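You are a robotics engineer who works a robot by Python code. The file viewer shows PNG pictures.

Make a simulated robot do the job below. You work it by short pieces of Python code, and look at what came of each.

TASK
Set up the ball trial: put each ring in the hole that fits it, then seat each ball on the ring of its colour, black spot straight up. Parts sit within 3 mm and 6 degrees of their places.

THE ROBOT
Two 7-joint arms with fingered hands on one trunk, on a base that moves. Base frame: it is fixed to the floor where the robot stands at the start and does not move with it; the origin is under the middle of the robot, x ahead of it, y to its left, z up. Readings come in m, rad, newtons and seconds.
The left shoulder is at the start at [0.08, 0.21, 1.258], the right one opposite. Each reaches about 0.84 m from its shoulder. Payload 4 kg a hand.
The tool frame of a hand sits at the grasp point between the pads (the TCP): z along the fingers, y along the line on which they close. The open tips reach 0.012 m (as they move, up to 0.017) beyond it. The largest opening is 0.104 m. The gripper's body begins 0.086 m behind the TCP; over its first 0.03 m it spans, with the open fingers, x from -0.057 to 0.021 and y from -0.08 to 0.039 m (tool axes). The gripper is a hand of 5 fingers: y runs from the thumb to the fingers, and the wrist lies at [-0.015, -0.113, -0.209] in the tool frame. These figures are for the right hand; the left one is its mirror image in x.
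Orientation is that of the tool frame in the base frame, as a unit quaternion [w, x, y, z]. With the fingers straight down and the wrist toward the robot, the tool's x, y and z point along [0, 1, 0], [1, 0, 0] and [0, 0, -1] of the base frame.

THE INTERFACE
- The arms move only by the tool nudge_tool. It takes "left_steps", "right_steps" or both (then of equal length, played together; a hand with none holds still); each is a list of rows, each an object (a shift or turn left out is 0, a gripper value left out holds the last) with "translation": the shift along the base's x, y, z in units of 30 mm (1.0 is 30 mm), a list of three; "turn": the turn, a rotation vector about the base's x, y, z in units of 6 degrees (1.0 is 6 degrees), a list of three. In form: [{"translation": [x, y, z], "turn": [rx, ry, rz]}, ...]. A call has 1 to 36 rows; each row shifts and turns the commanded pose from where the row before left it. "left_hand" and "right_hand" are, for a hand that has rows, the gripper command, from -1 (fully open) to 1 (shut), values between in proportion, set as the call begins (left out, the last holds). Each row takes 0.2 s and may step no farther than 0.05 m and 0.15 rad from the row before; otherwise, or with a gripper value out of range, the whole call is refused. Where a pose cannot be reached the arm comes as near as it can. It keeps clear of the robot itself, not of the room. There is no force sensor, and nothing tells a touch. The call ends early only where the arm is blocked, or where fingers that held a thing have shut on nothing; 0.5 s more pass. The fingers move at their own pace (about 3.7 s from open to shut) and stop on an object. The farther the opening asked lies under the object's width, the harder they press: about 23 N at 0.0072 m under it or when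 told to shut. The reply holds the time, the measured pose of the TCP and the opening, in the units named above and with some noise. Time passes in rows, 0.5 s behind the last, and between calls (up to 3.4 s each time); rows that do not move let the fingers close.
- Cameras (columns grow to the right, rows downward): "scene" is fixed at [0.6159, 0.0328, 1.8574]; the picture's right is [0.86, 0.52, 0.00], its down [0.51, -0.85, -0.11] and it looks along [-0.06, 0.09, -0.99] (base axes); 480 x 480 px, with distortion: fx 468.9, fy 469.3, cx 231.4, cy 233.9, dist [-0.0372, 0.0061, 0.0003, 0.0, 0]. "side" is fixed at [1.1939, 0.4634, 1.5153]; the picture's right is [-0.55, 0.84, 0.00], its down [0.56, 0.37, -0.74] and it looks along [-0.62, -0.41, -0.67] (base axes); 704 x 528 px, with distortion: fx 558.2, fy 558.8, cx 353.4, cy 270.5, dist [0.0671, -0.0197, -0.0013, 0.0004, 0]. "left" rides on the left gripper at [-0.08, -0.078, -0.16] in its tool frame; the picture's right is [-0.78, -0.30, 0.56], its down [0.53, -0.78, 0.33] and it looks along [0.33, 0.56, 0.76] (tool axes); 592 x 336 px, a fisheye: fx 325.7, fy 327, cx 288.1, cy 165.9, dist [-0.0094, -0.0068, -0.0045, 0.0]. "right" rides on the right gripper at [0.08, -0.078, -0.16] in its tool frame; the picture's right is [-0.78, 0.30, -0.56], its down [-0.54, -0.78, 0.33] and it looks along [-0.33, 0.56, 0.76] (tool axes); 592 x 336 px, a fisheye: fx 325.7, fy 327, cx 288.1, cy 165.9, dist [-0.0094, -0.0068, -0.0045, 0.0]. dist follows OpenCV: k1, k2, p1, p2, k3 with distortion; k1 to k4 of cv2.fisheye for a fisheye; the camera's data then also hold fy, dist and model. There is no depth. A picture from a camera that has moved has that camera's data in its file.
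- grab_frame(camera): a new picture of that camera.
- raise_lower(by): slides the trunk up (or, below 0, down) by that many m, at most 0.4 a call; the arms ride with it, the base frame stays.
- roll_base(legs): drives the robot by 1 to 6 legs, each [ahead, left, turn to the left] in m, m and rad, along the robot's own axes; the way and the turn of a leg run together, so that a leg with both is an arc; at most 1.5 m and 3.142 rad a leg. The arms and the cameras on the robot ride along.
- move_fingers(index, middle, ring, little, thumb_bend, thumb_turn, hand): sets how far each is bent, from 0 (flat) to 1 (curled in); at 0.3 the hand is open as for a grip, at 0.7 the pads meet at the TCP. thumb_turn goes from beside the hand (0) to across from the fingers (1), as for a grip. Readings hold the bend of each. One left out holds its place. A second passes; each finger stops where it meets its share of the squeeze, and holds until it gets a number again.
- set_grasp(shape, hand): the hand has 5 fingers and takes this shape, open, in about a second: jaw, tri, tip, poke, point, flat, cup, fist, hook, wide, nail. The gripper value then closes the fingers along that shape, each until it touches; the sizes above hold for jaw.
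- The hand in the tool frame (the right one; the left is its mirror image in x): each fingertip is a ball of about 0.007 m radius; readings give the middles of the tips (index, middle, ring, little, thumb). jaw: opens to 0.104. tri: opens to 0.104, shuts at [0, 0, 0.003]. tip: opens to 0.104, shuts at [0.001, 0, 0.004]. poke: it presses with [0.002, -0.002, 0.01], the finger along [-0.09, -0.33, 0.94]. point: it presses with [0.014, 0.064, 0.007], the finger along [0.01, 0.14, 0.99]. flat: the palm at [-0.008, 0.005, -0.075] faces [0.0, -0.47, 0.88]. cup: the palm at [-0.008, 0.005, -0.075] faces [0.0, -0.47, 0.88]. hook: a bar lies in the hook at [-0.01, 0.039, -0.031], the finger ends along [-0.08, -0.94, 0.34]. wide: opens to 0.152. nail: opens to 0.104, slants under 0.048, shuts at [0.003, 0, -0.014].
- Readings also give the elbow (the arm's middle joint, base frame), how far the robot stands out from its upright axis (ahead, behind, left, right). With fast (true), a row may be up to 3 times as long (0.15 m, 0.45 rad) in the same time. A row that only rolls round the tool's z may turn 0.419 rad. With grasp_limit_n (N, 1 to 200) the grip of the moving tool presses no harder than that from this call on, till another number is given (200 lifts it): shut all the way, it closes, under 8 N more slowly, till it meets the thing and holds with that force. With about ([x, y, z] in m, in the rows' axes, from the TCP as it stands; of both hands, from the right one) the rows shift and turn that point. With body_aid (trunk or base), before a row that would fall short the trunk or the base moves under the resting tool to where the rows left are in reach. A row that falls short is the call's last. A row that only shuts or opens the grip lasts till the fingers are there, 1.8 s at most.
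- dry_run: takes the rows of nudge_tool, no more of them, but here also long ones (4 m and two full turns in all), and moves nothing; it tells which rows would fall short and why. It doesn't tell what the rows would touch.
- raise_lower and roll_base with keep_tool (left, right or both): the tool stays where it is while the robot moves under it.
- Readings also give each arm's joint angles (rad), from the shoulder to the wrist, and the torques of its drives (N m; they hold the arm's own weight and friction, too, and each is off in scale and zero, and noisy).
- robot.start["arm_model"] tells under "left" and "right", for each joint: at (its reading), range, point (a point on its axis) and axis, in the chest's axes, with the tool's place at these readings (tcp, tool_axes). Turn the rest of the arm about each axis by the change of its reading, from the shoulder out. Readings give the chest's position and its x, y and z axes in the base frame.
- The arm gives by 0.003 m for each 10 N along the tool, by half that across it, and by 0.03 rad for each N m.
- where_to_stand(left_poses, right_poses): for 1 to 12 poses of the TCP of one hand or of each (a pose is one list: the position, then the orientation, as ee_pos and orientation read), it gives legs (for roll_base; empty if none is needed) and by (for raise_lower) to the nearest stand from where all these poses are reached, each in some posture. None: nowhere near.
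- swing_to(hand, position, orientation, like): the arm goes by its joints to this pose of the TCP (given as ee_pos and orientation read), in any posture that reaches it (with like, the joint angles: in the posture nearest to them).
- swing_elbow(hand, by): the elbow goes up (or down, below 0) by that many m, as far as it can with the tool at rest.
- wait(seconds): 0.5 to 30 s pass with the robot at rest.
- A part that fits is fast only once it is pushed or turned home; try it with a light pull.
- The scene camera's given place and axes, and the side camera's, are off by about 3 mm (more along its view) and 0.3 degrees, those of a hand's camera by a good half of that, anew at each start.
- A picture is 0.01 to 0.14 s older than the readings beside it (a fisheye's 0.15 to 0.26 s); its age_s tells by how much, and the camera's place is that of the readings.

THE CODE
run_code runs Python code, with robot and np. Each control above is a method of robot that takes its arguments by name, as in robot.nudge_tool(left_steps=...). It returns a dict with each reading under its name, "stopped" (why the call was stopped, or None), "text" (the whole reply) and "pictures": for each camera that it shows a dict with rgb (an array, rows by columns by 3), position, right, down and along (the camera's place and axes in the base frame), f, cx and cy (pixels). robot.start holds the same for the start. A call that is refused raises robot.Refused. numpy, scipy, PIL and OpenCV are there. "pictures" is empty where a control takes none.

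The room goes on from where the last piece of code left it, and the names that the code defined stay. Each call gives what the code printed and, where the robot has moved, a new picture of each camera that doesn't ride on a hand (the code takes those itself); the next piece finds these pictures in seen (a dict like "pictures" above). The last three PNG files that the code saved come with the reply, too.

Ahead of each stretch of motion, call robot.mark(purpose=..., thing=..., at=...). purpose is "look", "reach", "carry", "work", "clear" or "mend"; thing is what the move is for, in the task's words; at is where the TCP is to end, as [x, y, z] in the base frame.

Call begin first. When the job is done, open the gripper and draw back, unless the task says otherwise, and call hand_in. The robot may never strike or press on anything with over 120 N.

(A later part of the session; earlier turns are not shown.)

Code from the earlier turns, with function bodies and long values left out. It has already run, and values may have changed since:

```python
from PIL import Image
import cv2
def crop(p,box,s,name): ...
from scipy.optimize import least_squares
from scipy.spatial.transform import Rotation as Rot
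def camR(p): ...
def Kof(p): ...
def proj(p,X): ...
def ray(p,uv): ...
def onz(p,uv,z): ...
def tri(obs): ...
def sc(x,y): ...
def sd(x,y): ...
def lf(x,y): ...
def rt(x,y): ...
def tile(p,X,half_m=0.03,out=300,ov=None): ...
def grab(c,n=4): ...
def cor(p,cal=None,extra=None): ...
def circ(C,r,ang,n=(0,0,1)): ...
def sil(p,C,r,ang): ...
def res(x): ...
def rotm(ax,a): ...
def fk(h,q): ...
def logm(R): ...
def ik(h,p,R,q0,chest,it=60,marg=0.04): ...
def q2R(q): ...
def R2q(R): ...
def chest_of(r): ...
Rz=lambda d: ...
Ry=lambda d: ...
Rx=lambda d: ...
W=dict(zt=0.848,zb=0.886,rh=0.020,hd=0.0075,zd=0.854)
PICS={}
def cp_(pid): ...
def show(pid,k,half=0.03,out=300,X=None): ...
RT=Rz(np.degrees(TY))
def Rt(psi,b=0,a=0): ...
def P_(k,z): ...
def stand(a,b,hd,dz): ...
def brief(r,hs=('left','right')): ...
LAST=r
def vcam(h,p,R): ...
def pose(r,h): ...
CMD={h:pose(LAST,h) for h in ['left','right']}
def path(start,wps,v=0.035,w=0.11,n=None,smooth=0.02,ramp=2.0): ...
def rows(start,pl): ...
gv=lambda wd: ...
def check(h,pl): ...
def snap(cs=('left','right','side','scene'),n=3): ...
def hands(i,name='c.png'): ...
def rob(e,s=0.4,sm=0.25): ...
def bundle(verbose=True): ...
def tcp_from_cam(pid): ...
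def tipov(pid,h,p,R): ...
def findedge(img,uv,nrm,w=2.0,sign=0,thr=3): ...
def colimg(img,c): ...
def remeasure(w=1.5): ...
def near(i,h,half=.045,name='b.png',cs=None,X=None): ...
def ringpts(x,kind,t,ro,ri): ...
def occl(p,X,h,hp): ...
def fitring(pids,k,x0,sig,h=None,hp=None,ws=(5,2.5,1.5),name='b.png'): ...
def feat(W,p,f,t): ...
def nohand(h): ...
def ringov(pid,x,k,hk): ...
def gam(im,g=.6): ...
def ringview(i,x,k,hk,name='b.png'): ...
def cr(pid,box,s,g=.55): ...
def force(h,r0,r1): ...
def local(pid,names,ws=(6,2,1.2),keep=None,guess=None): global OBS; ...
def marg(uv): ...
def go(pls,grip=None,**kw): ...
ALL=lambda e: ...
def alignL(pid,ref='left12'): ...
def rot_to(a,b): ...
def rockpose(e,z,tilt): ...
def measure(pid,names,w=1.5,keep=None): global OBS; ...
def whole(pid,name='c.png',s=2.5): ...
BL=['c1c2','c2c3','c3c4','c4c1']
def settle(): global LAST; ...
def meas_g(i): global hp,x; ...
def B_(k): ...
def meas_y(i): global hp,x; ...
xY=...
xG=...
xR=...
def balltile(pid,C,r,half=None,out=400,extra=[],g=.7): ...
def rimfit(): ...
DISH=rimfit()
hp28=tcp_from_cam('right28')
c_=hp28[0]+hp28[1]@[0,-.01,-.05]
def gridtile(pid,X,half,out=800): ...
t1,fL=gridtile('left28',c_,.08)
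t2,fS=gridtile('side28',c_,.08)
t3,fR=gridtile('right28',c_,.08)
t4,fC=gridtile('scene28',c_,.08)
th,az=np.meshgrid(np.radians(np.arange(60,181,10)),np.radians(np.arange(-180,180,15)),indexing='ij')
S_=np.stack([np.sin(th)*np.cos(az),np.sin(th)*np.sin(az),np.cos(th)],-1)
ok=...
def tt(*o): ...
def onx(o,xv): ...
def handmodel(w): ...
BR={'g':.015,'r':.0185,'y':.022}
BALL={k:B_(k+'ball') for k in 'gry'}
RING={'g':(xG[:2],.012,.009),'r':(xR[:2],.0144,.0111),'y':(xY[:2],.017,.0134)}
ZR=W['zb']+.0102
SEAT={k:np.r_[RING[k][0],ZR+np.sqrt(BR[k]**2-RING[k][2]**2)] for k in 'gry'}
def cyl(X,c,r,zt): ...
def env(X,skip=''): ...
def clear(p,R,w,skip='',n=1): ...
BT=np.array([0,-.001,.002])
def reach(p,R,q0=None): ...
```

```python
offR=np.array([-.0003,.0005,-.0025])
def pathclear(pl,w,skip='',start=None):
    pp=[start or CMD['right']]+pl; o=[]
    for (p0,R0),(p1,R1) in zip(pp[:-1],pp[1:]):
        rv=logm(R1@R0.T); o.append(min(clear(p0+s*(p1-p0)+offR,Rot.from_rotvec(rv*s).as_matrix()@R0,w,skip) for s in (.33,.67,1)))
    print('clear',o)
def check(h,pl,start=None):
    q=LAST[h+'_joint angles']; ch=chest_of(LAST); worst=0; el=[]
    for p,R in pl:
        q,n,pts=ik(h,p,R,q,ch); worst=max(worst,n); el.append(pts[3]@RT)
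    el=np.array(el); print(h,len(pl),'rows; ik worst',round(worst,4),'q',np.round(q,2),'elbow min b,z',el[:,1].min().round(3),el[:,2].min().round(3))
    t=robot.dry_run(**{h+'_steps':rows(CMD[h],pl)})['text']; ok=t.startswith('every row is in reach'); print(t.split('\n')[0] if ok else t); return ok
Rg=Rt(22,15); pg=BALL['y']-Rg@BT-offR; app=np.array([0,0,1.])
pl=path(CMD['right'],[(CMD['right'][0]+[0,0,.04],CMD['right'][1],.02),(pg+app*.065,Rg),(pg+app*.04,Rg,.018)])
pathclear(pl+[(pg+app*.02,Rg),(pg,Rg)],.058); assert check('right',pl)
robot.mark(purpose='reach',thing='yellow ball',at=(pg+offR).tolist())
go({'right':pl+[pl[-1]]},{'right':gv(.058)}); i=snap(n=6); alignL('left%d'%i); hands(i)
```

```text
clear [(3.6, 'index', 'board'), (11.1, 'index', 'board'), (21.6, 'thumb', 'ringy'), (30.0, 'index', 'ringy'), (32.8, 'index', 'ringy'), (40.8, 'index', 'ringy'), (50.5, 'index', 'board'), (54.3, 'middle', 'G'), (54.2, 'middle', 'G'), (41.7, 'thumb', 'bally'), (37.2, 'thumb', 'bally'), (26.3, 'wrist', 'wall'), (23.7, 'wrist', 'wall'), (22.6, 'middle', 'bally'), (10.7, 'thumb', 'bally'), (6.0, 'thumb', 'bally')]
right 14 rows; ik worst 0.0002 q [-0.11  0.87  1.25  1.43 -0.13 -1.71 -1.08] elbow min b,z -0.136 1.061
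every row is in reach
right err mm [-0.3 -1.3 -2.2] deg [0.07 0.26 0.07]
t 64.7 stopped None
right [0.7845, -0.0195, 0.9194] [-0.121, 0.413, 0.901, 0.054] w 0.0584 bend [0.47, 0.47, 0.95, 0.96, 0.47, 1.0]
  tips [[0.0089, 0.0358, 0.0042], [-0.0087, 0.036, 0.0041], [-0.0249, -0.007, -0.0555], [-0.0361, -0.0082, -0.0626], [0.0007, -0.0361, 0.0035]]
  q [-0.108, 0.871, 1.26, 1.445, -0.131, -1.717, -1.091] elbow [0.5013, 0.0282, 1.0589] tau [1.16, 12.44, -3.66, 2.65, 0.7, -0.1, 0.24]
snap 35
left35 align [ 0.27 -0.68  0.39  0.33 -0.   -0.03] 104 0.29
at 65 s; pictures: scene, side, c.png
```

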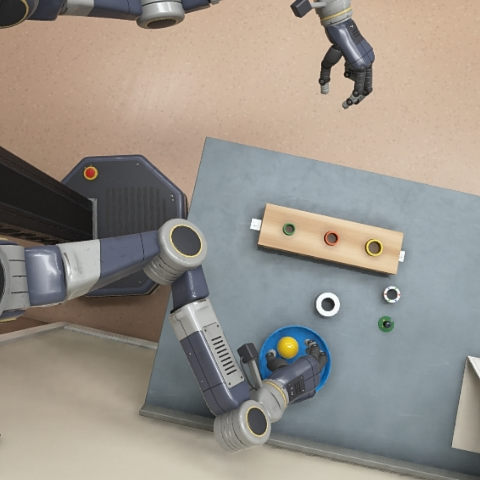

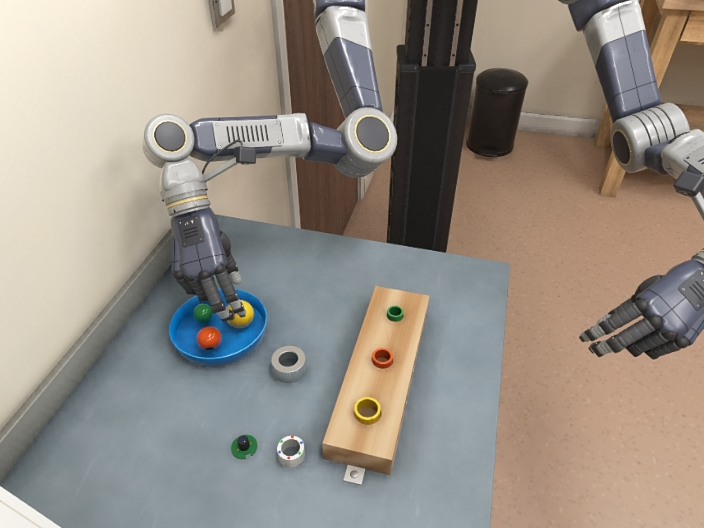

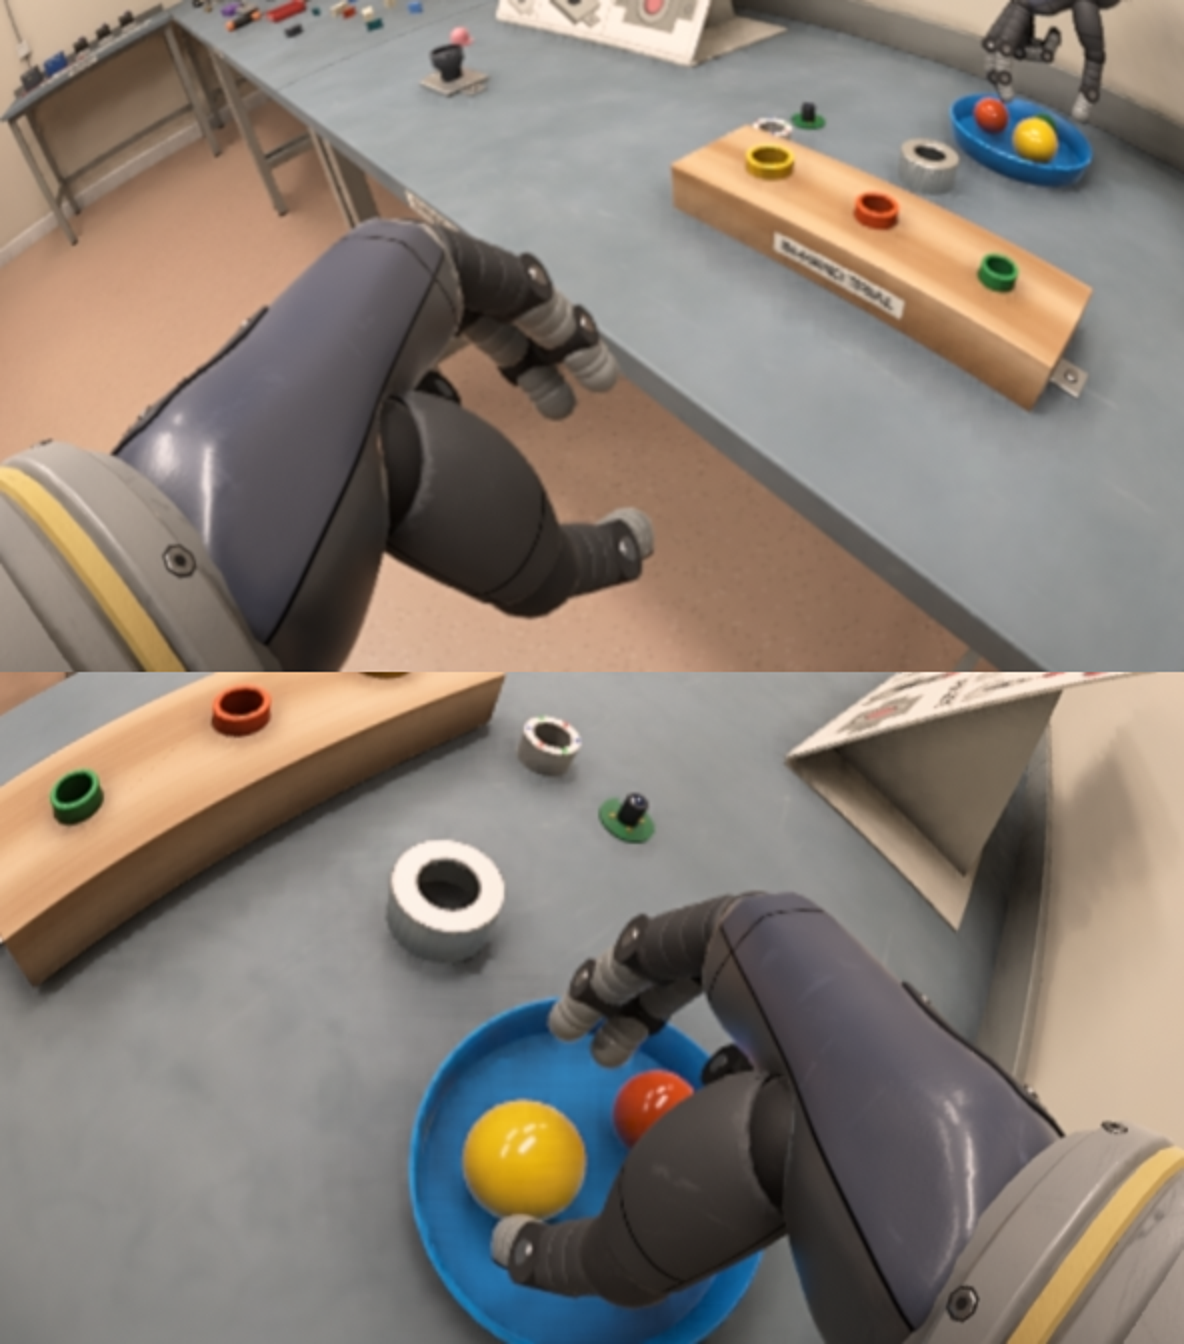

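```python
def occH(p,X,hp,w,grow=.001):
    if hp is None: return np.zeros(len(X),bool)
    P,N=handmodel(w); sel=np.array([n not in('cam','bracket','wrist') for n in N]) if p['cam']=='right' else np.ones(len(P),bool); P=P[sel]
    tp=np.array(LAST['right_fingertips'])[[0,1,4]]; P=np.r_[P,np.c_[tp,[.0078]*3]]
    C=hp[0]+P[:,:3]@hp[1].T; d=p['position']-X; d/=np.linalg.norm(d,axis=1,keepdims=True)
    v=C[None]-X[:,None]; al=np.maximum((v*d[:,None]).sum(2),0); return (np.linalg.norm(v-al[...,None]*d[:,None],axis=2)<P[:,3]+grow).any(1)
def ballimg(img,k):
    R,G,B=[img[...,j] for j in range(3)]
    return {'r':R-1.35*G,'g':G-R,'y':G-1.1*B}[k]
def fitball(pids,k,C0,hp=None,w=None,sig=(.003,.003,.003),name='a.png',ws=(5,2.5,1.5)):
    r=BR[k]; C=np.array(C0,float); C0=C.copy(); w=w or LAST['right_gripper_width']; x=np.r_[C,np.zeros(len(pids))]
    for wd in ws:
        E=[]
        for j,pid in enumerate(pids):
            p=cp_(pid); d=np.linalg.norm(p['position']-x[:3]); t=np.linspace(0,2*np.pi,int(np.clip(2*np.pi*r/d*p['f']/1.5,24,70)),endpoint=False)
            X=sil(p,x[:3],r,t); uv=proj(p,X); tg=proj(p,sil(p,x[:3],r,t+1e-3))-uv; tg/=np.linalg.norm(tg,axis=1,keepdims=True); nr=np.c_[tg[:,1],-tg[:,0]]
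            e,ok=findedge(ballimg(PICS[pid]['rgbf'].astype(np.float32),k),uv,nr,max(1.3,wd*min(1,p['f']/d/1400)),1,3); ok&=~occH(p,X,hp,w,.001+1.0*d/p['f'])
            if np.linalg.norm(x[:3]-SEAT[k])<.03:
                hull=cv2.convexHull(proj(p,np.r_[circ(np.r_[RING[k][0],ZR],RING[k][1]+.001,t),circ(np.r_[RING[k][0],W['zb']],RING[k][1]+.001,t)]).astype(np.float32))
                ok&=np.array([cv2.pointPolygonTest(hull,(float(a),float(b)),True)<-1.5 for a,b in uv])
            E.append((pid,p,t[ok],e[ok],nr[ok]))
        def res(x): return np.concatenate([(((proj(p,sil(p,x[:3],r,t))-e)*nr).sum(1)-x[3+j])/.4 for j,(pid,p,t,e,nr) in enumerate(E) if len(t)]+[(x[:3]-C0)/np.array(sig),x[3:]/.25])
        o=least_squares(res,x,x_scale=np.r_[[.001]*3,[1]*len(pids)],loss='soft_l1'); x=o.x
    print('ball',k,(x[:3]*1000).round(2),'rbias',x[3:].round(2),'n',[len(e[2]) for e in E],'rms',np.std(o.fun).round(2),'sd',(np.sqrt(np.diag(np.linalg.inv(o.jac.T@o.jac)))[:3]*1000).round(2))
    if name: Image.fromarray(np.hstack([gam(tile(p,x[:3],r*1.8,450,[(e,(255,0,255)),(proj(p,sil(p,x[:3],r,t)),(0,255,255))] if len(t) else []),.75) for pid,p,t,e,nr in E])).save(name)
    return x[:3]
local('right35',['G','Q','c2c3']); hp=tcp_from_cam('right35'); o_=hp[0]-CMD['right'][0]; print('off',o_)
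C=fitball(['right35','scene35','side0','right29'],'y',BALL['y'],None); print(BALL['y']*1000)
xY=fitring(['right34','left35','side35','scene35'],'yring',np.r_[P_('h3',W['zb']+.001),0,0],[.001,.001,.003,.05,.05],name='b.png')
RING['y']=(xY[:2],.017,.0134); SEAT['y'][:2]=xY[:2]
assert np.linalg.norm(C-BALL['y'])<.002 and np.linalg.norm(o_-offR)<.003
BALL['y']=C; BT=np.array([0,0,.002]); pg=C-Rg@BT-o_
go({'right':path(CMD['right'],[(pg,Rg)],v=.015)})
go({'right':[CMD['right']]},{'right':1},grasp_limit_n=8)
i=snap(n=6); alignL('left%d'%i); local('right%d'%i,['G','Q','c2c3']); hp=tcp_from_cam('right%d'%i)
C=fitball([c+str(i) for c in ['right','scene','side']],'y',C,hp); print('in hand',(C-hp[0])@hp[1]*1000); near(i,'right')
```

```text
right35 EX [-1.95  0.09  0.55  0.69 -0.15 -1.47] n 149 rms 0.57
off [-0.0006 -0.0007 -0.0031]
ball y [783.16 -17.99 877.66] rbias [-0.87 -0.64 -0.75 -0.83] n [58, 43, 55, 66] rms 0.71 sd [0.07 0.05 0.1 ]
[783.453  -18.0026 877.1777]
ring [831.83 249.76 889.59] tilt deg [0.1 0.4] rms 0.74 sd [0.06 0.06 0.08 4.16 5.69]
right err mm [ 0.7  1.  -2.4] deg [0.07 0.26 0.07]
t 66.1 stopped None
right [0.7848, -0.0166, 0.8803] [-0.121, 0.413, 0.901, 0.054] w 0.0584 bend [0.47, 0.47, 0.95, 0.96, 0.47, 1.0]
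  tips [[0.0089, 0.0358, 0.0042], [-0.0087, 0.036, 0.0041], [-0.0249, -0.007, -0.0555], [-0.0361, -0.0082, -0.0626], [0.0007, -0.0361, 0.0035]]
  q [-0.12, 0.808, 1.293, 1.381, -0.079, -1.625, -1.115] elbow [0.488, 0.021, 1.0491] tau [1.18, 12.29, -3.5, 2.79, 0.72, -0.16, 0.25]
right err mm [ 0.6  0.9 -2.2] deg [0.07 0.26 0.07]
t 67.8 stopped None
right [0.7847, -0.0167, 0.8805] [-0.121, 0.413, 0.901, 0.054] w 0.0359 bend [0.58, 0.56, 0.98, 0.99, 0.54, 1.0]
  tips [[0.0091, 0.0232, 0.0046], [-0.0084, 0.0247, 0.0046], [-0.0247, -0.0068, -0.0595], [-0.0365, -0.0073, -0.0664], [0.0002, -0.0288, 0.0032]]
  q [-0.12, 0.808, 1.293, 1.382, -0.08, -1.625, -1.115] elbow [0.491, 0.0202, 1.0474] tau [1.6, 12.44, -3.44, 2.66, 0.78, -0.1, 0.21]
snap 36
left36 align [ 0.39 -0.73  0.4   0.19  0.01 -0.06] 103 0.24
right36 EX [-1.28  0.25  0.2   0.12  1.16 -1.29] n 124 rms 0.52
ball y [782.57 -18.91 877.42] rbias [-1.04 -0.54 -0.43] n [34, 13, 18] rms 0.78 sd [0.18 0.11 0.4 ]
in hand [-2.0673 -1.9544  2.5379]
at 68 s; pictures: scene, side, a.png, b.png
```

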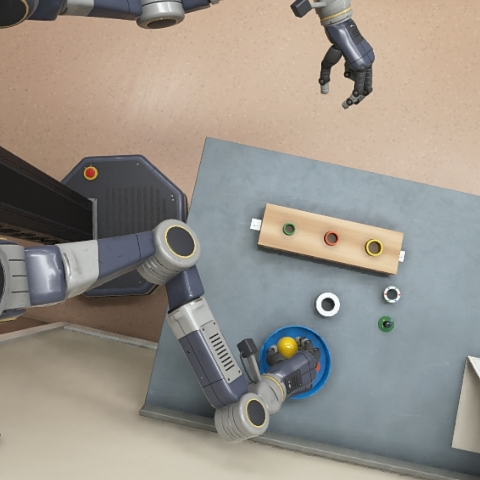

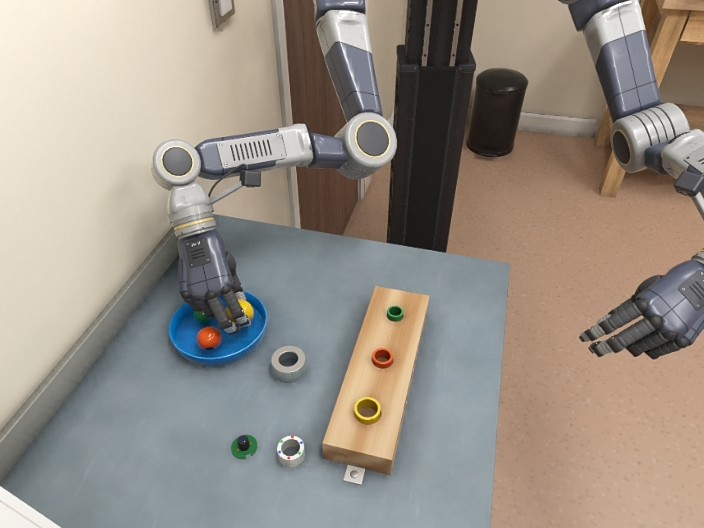

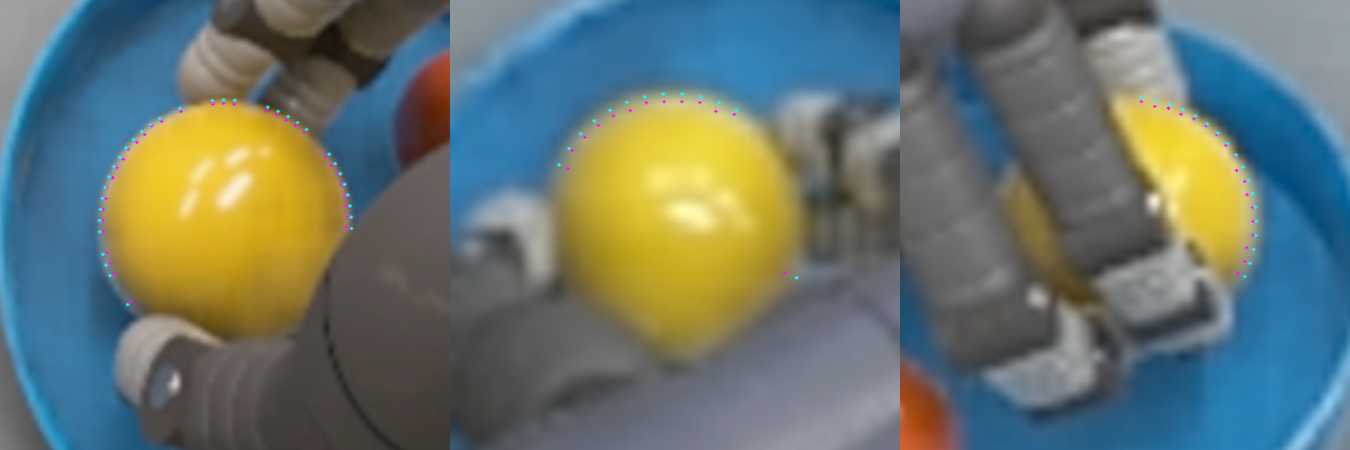

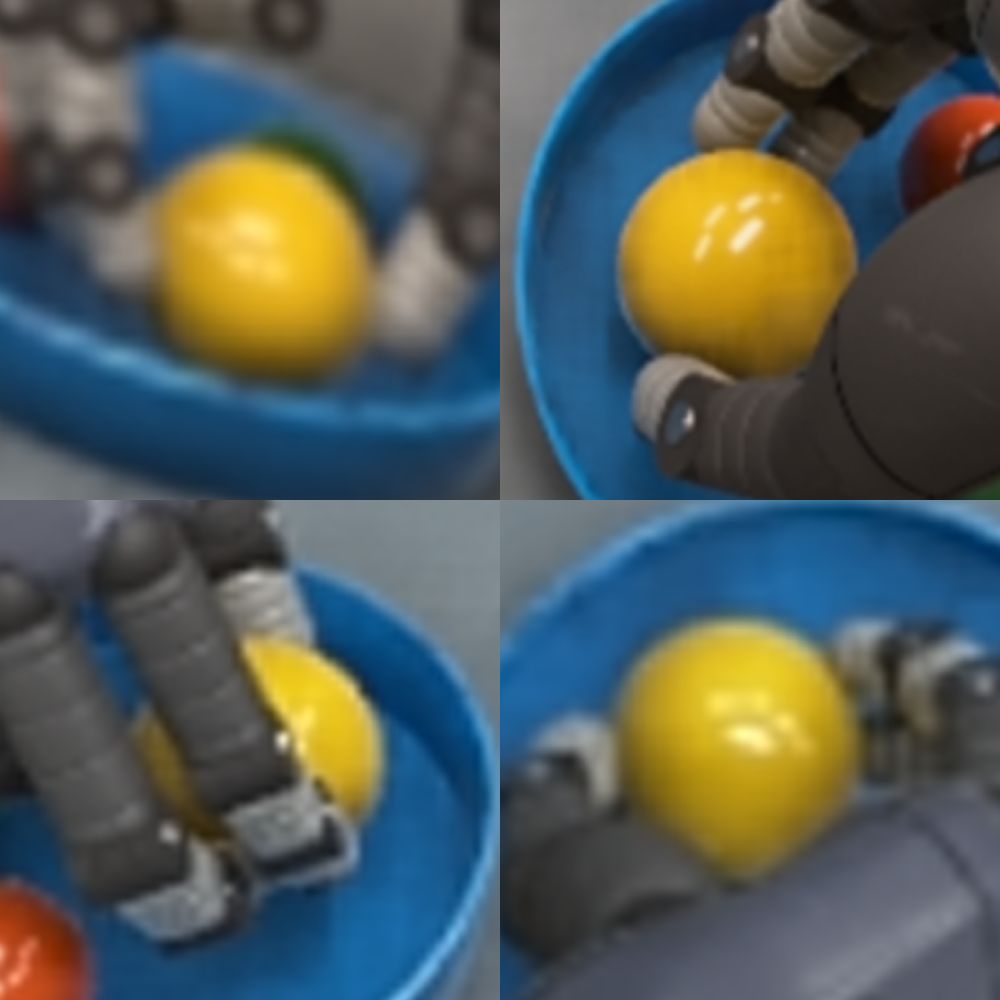

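```python
inh=(C-hp[0])@hp[1]
Rp=Rt(25,-55); pp=SEAT['y']-Rp@inh-offR
pl=path(CMD['right'],[(CMD['right'][0]+[0,0,.05],CMD['right'][1],.02),(pp+[0,0,.04],Rp,.03),(pp+[0,0,.012],Rp,.012)],w=.12)
pathclear(pl,.04,'y'); print([round(float(min(v[0] for v in env((p+offR+R@inh)[None],'y').values())-BR['y'])*1000) for p,R in pl]); assert check('right',pl)
robot.mark(purpose='carry',thing='yellow ball',at=(pp+offR).tolist())
go({'right':pl}); settle(); rfree=LAST; i=snap(n=8); alignL('left%d'%i); hands(i); near(i,'right')
```

```text
clear [(11.0, 'middle', 'ballr'), (14.3, 'middle', 'ballr'), (21.9, 'middle', 'ballr'), (34.1, 'middle', 'ballr'), (46.4, 'middle', 'rim'), (48.4, 'middle', 'rim'), (49.3, 'index', 'G'), (50.8, 'index', 'G'), (53.2, 'index', 'G'), (48.3, 'index', 'board'), (43.6, 'index', 'ringy'), (36.8, 'index', 'ringy'), (37.1, 'index', 'ringy'), (35.7, 'index', 'ringy'), (26.6, 'index', 'ringy'), (18.3, 'index', 'ringy'), (15.7, 'index', 'ringy')]
[5, 20, 33, 39, 36, 38, 39, 42, 44, 50, 41, 38, 33, 30, 20, 11, 7]
right 17 rows; ik worst 0.0002 q [-0.58  0.92  0.6   0.67 -1.49 -0.92  0.09] elbow min b,z -0.139 1.039
every row is in reach
right err mm [-3.7  2.  -1.8] deg [-0.11  0.08 -0.13]
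t 71.5 stopped None
right [0.8276, 0.255, 0.9283] [0.424, 0.349, 0.815, -0.183] w 0.0348 bend [0.58, 0.56, 1.0, 1.0, 0.55, 1.0]
  tips [[0.0091, 0.0232, 0.0046], [-0.0082, 0.0253, 0.0041], [-0.0252, -0.0034, -0.0647], [-0.0367, -0.0047, -0.0695], [0.0002, -0.0288, 0.0032]]
  q [-0.586, 0.904, 0.578, 0.696, -1.457, -0.937, 0.091] elbow [0.4211, 0.0791, 1.0585] tau [1.74, 17.49, -2.83, 4.88, -1.04, 0.3, 0.26]
t 72.0 stopped None
right [0.8277, 0.2548, 0.9287] [0.424, 0.35, 0.816, -0.181] w 0.0348 bend [0.58, 0.56, 1.0, 1.0, 0.55, 1.0]
  tips [[0.0091, 0.0232, 0.0046], [-0.0082, 0.0253, 0.0041], [-0.0252, -0.0034, -0.0647], [-0.0367, -0.0047, -0.0695], [0.0002, -0.0288, 0.0032]]
  q [-0.586, 0.904, 0.579, 0.7, -1.456, -0.937, 0.089] elbow [0.418, 0.0834, 1.0611] tau [1.43, 16.71, -2.92, 4.57, -0.95, 0.24, 0.25]
snap 37
left37 align [-0.27 -0.13  0.1  -0.16 -0.23  0.1 ] 48 0.26
at 72 s; pictures: scene, side, c.png, b.png
```

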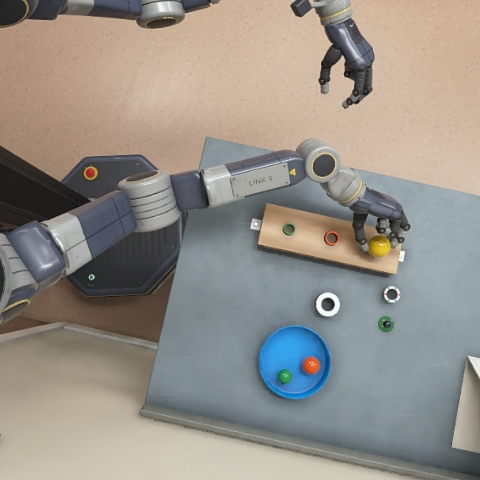

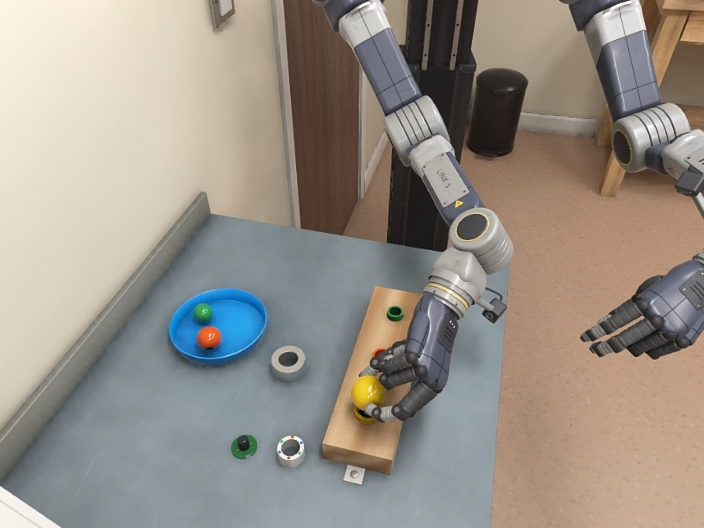

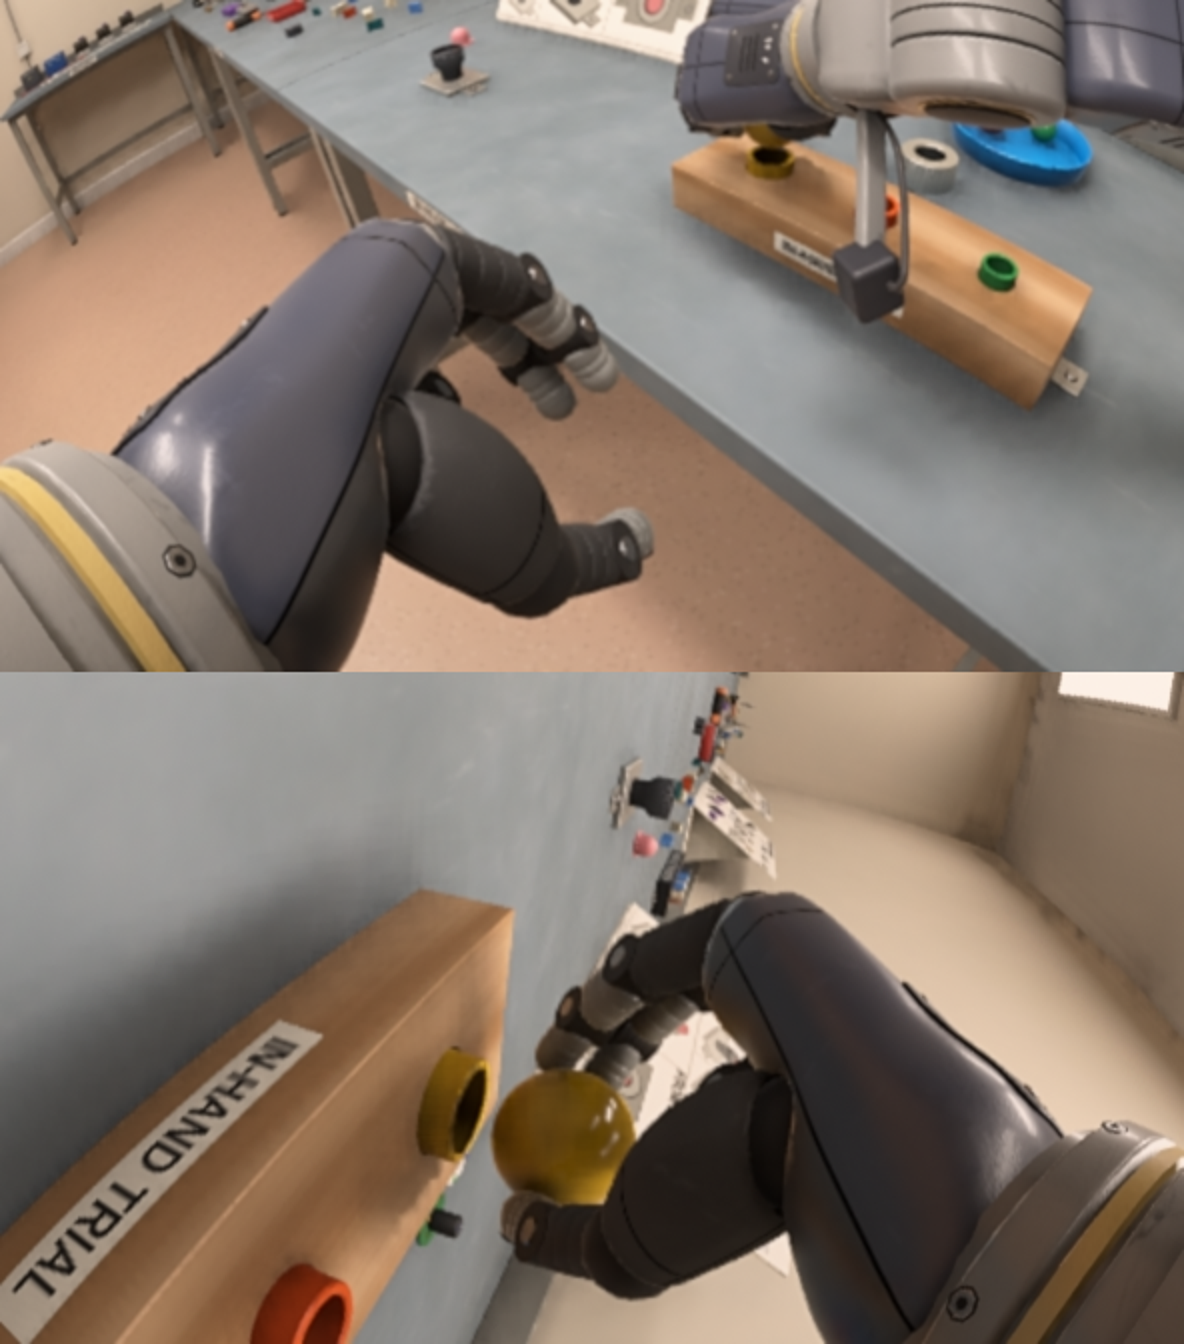

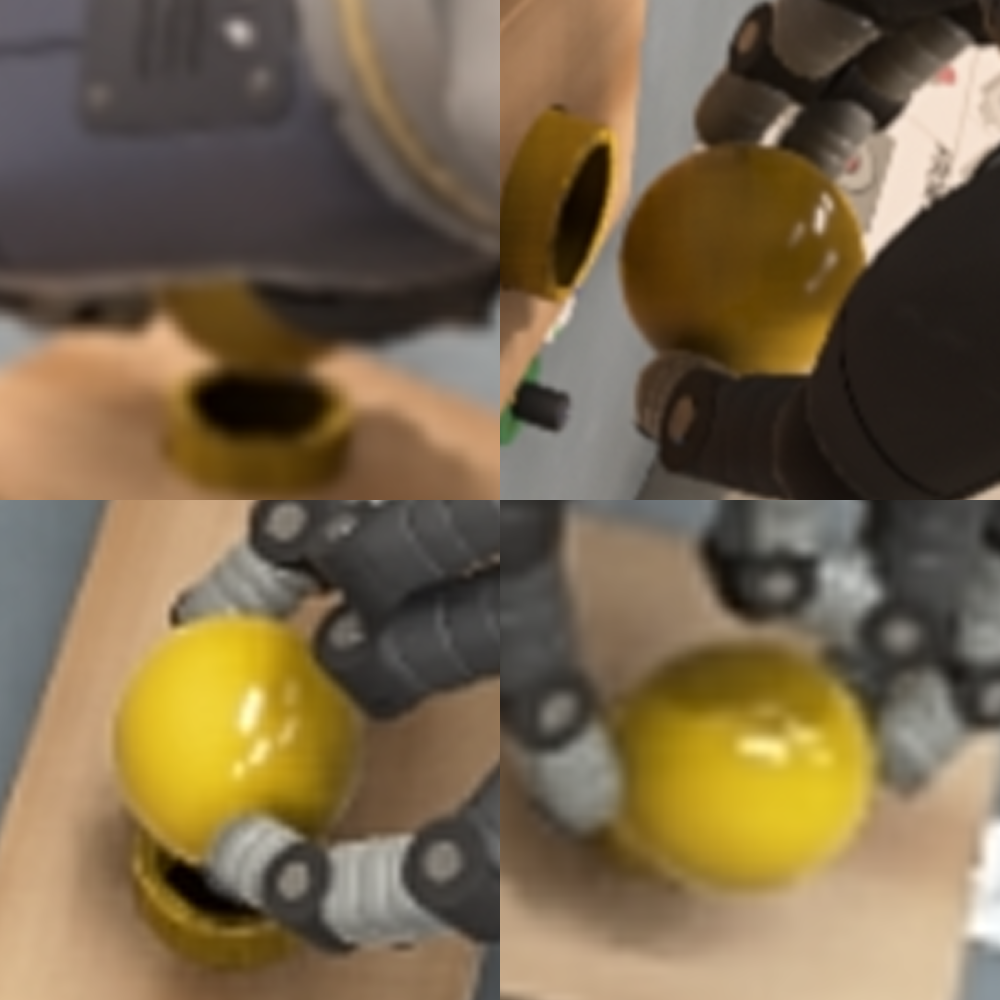

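```python
local('right37',BL); hp=tcp_from_cam('right37'); print(hp[0]-CMD['right'][0])
C37=fitball([c+'37' for c in ['right','scene','side']],'y',hp[0]+hp[1]@inh,hp); print('in hand',(C37-hp[0])@hp[1]*1000,'to seat',(C37-SEAT['y'])*1000)
hp36=tcp_from_cam('right36'); Qy=hp[1]@hp36[1].T
def diskdirs(n=360,pole=-1,maxa=110):
    u,v=np.meshgrid(np.linspace(-1,1,n),np.linspace(1,-1,n)); a=np.hypot(u,v)*np.radians(maxa); az=np.arctan2(v,u)
    return np.stack([np.sin(a)*np.cos(az),np.sin(a)*np.sin(az),pole*np.cos(a)],-1),np.hypot(u,v)<=1
def unwrap(pid,C,r,Q=np.eye(3),pole=-1,maxa=110,n=360,lim=86,g=.6):
    S_,m=diskdirs(n,pole,maxa); p=cp_(pid); N=S_.reshape(-1,3)@Q.T; X=C+r*N; v=p['position']-X; v/=np.linalg.norm(v,axis=1,keepdims=True)
    uv=proj(p,X).reshape(n,n,2).astype(np.float32); im=gam(cv2.remap(p['rgb'],uv[...,0],uv[...,1],cv2.INTER_CUBIC),g); im[~(m&((v*N).sum(1)>np.cos(np.radians(lim))).reshape(n,n))]=(120,0,120)
    for a in (6,30,60,90):
        if a<maxa: cv2.circle(im,(n//2,n//2),int(n/2*a/maxa),(255,255,255),1,cv2.LINE_AA)
    cv2.putText(im,pid,(3,14),0,.5,(255,255,255),1); return im
ts=[unwrap(p,BALL['y'],.0218) for p in ['side34','left34','right30','left10','right0']]+[unwrap(c+'37',C37,.0218,Qy) for c in ['right','scene','side']]
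Image.fromarray(np.vstack([np.hstack(ts[:4]),np.hstack(ts[4:])])).save('b.png')
Image.fromarray(np.hstack([gam(tile(cp_(p),BALL['y'],.035,500),.6) for p in ['left34','left36','left37']])).save('c.png')
```

```text
right37 EX [-0.34  0.77  2.9   1.02 -0.54 -3.9 ] n 51 rms 0.88
[-0.0009  0.0006 -0.0012]
ball y [830.38 249.44 929.36] rbias [-0.48 -0.45 -0.8 ] n [43, 15, 28] rms 0.76 sd [0.15 0.11 0.08]
in hand [-2.1333 -2.7853  2.154 ] to seat [-1.4439 -0.3211 13.5166]
at 72 s; pictures: a.png, b.png, c.png
```

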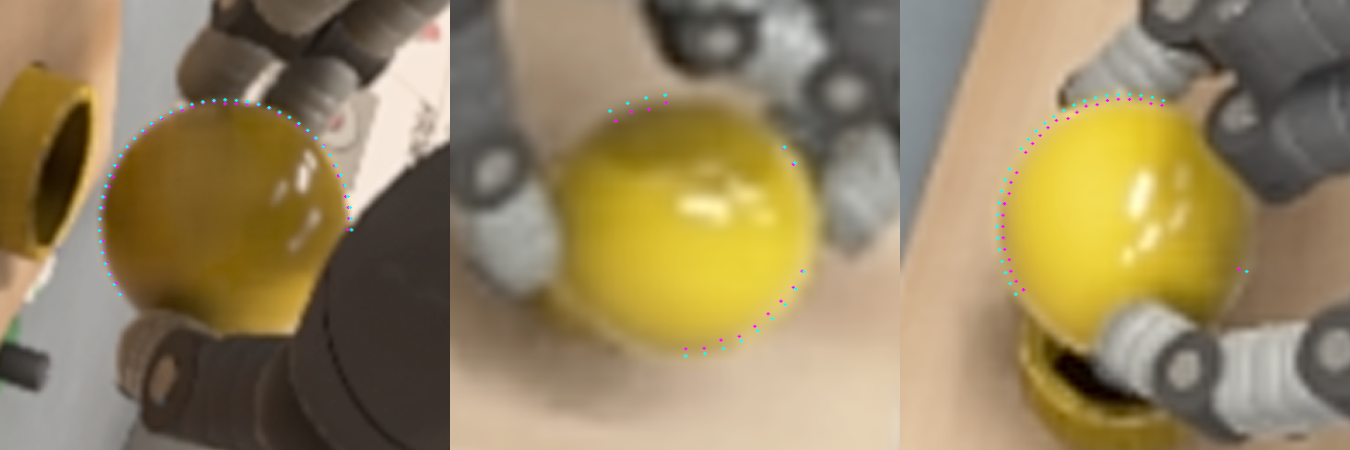

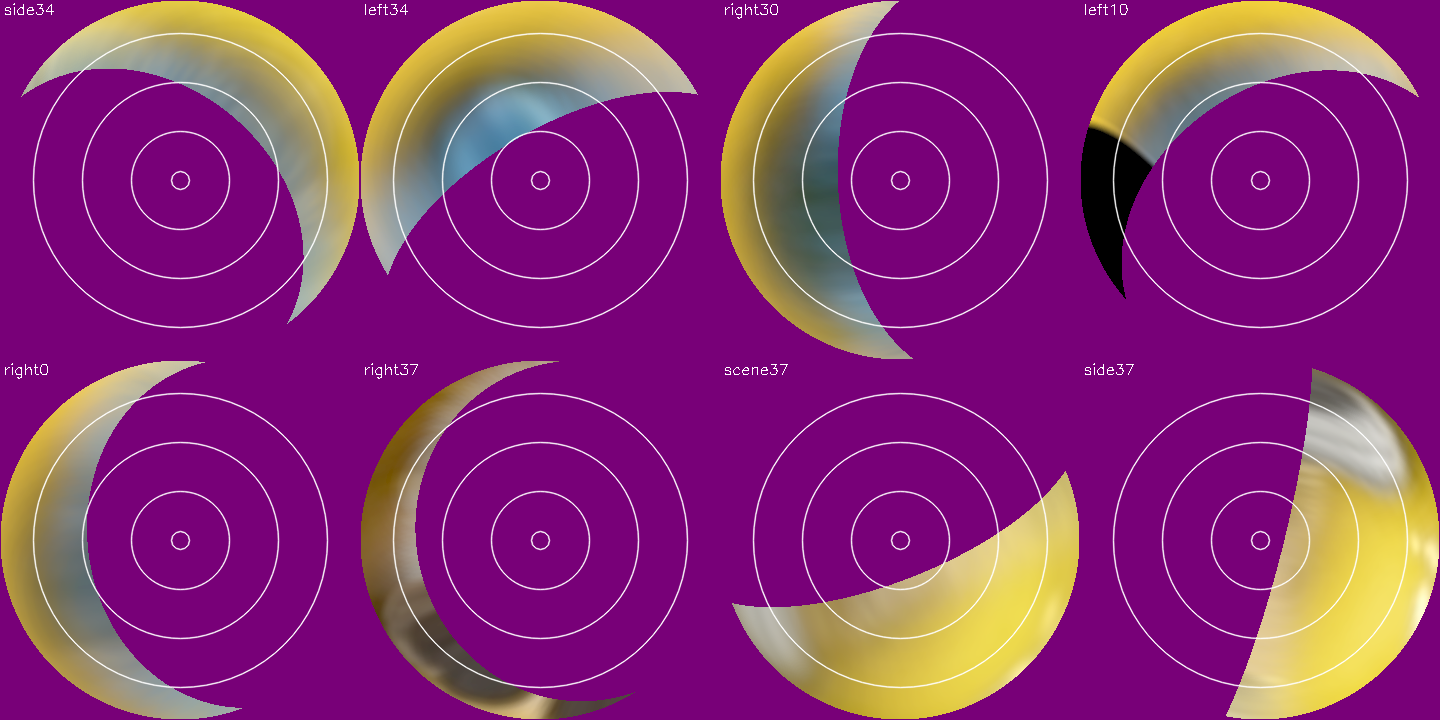

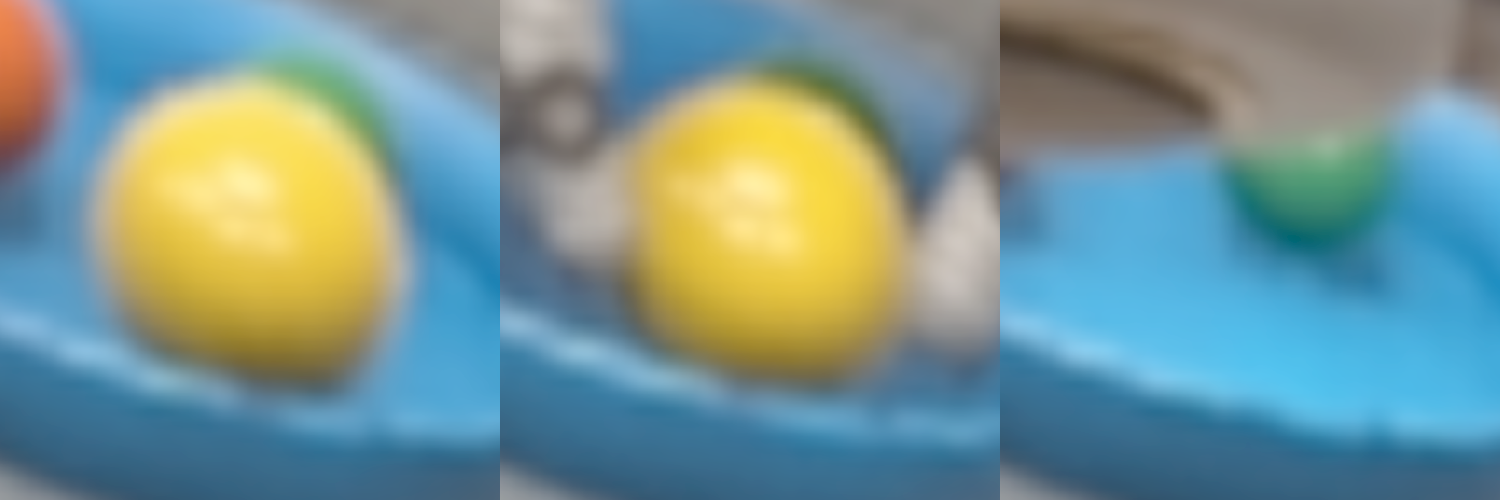

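```python
inh=(C37-hp[0])@hp[1]
def aboutpath(C0,C1,R1,inh,w=.12,n=6,lift=0.):
    R0=CMD['right'][1]; rv=logm(R1@R0.T); o=[]
    for s in np.linspace(0,1,n+1)[1:]:
        R=Rot.from_rotvec(rv*s).as_matrix()@R0; o.append((C0+s*(C1-C0)+[0,0,lift*np.sin(np.pi*s)]-R@inh-offR,R))
    return o
Ccmd=lambda: CMD['right'][0]+offR+CMD['right'][1]@inh
Rp=Rt(10,55)
pl=path(CMD['right'],aboutpath(Ccmd(),SEAT['y']+[0,0,.008],Rp,inh,lift=.005),w=.125)
pathclear(pl,.04,'y'); print(clear(SEAT['y']-Rp@inh,Rp,.056,'y',3)); assert check('right',pl)
robot.mark(purpose='work',thing='yellow ball',at=(pl[-1][0]+offR).tolist())
go({'right':pl}); settle(); rfree=LAST; i=snap(n=8); alignL('left%d'%i); local('right%d'%i,BL); whole('right%d'%i); near(i,'right')
hp=tcp_from_cam('right%d'%i); print(hp[0]-CMD['right'][0])
C=fitball([c+str(i) for c in ['right','left','scene','side']],'y',hp[0]+hp[1]@inh,hp); print('in hand',(C-hp[0])@hp[1]*1000,'to seat',(C-SEAT['y'])*1000)
```

```text
clear [(15.8, 'index', 'ringy'), (16.5, 'index', 'ringy'), (17.9, 'index', 'ringy'), (19.7, 'index', 'ringy'), (21.5, 'index', 'ringy'), (22.4, 'thumb', 'ringy'), (22.7, 'thumb', 'ringy'), (22.9, 'thumb', 'ringy'), (23.0, 'thumb', 'ringy'), (23.0, 'thumb', 'ringy'), (22.8, 'thumb', 'ringy'), (22.5, 'thumb', 'ringy'), (22.1, 'thumb', 'ringy'), (20.6, 'middle', 'ringy'), (18.9, 'middle', 'ringy'), (17.1, 'middle', 'ringy'), (15.9, 'middle', 'ringy'), (15.5, 'middle', 'ringy')]
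[(13.7, 'middle', 'board'), (16.1, 'middle', 'ringy'), (35.7, 'little', 'Q')]
right 18 rows; ik worst 0.0001 q [-0.11  1.1   1.46  0.65 -0.03 -1.22 -0.57] elbow min b,z -0.12 1.062
every row is in reach
right err mm [-0.4  0.2 -3.2] deg [-0.11 -0.01 -0.36]
t 76.1 stopped None
right [0.8344, 0.2503, 0.9261] [-0.396, 0.455, 0.762, 0.236] w 0.0342 bend [0.58, 0.56, 1.0, 1.0, 0.55, 1.0]
  tips [[0.009, 0.0223, 0.004], [-0.007, 0.025, 0.0041], [-0.0252, -0.0034, -0.0647], [-0.0367, -0.0047, -0.0695], [0.0002, -0.0288, 0.0032]]
  q [-0.131, 1.089, 1.463, 0.688, -0.01, -1.223, -0.574] elbow [0.5273, 0.0594, 1.1197] tau [1.03, 17.92, -2.59, 1.06, 0.98, -0.33, 0.2]
t 76.6 stopped None
right [0.8346, 0.2503, 0.9261] [-0.395, 0.454, 0.763, 0.237] w 0.0342 bend [0.58, 0.56, 1.0, 1.0, 0.55, 1.0]
  tips [[0.009, 0.0223, 0.004], [-0.007, 0.025, 0.0041], [-0.0252, -0.0034, -0.0647], [-0.0367, -0.0047, -0.0695], [0.0002, -0.0288, 0.0032]]
  q [-0.133, 1.089, 1.463, 0.688, -0.01, -1.223, -0.572] elbow [0.5282, 0.0576, 1.1196] tau [1.4, 18.42, -2.89, 0.8, 1.02, -0.39, 0.2]
snap 38
left38 align [ 0.18 -0.54  0.53  0.21 -0.09  0.03] 88 0.32
right38 EX [-0.54 -0.27  0.01 -0.39  0.69 -0.26] n 12 rms 0.32
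[-0.0003  0.0008 -0.0016]
ball y [831.99 251.56 922.72] rbias [-0.41 -0.72 -0.33 -0.12] n [38, 25, 15, 37] rms 1.03 sd [0.08 0.1  0.15]
in hand [-3.0654 -1.9455  4.2801] to seat [0.1626 1.7971 6.8759]
at 77 s; pictures: scene, side, c.png, b.png, a.png
```

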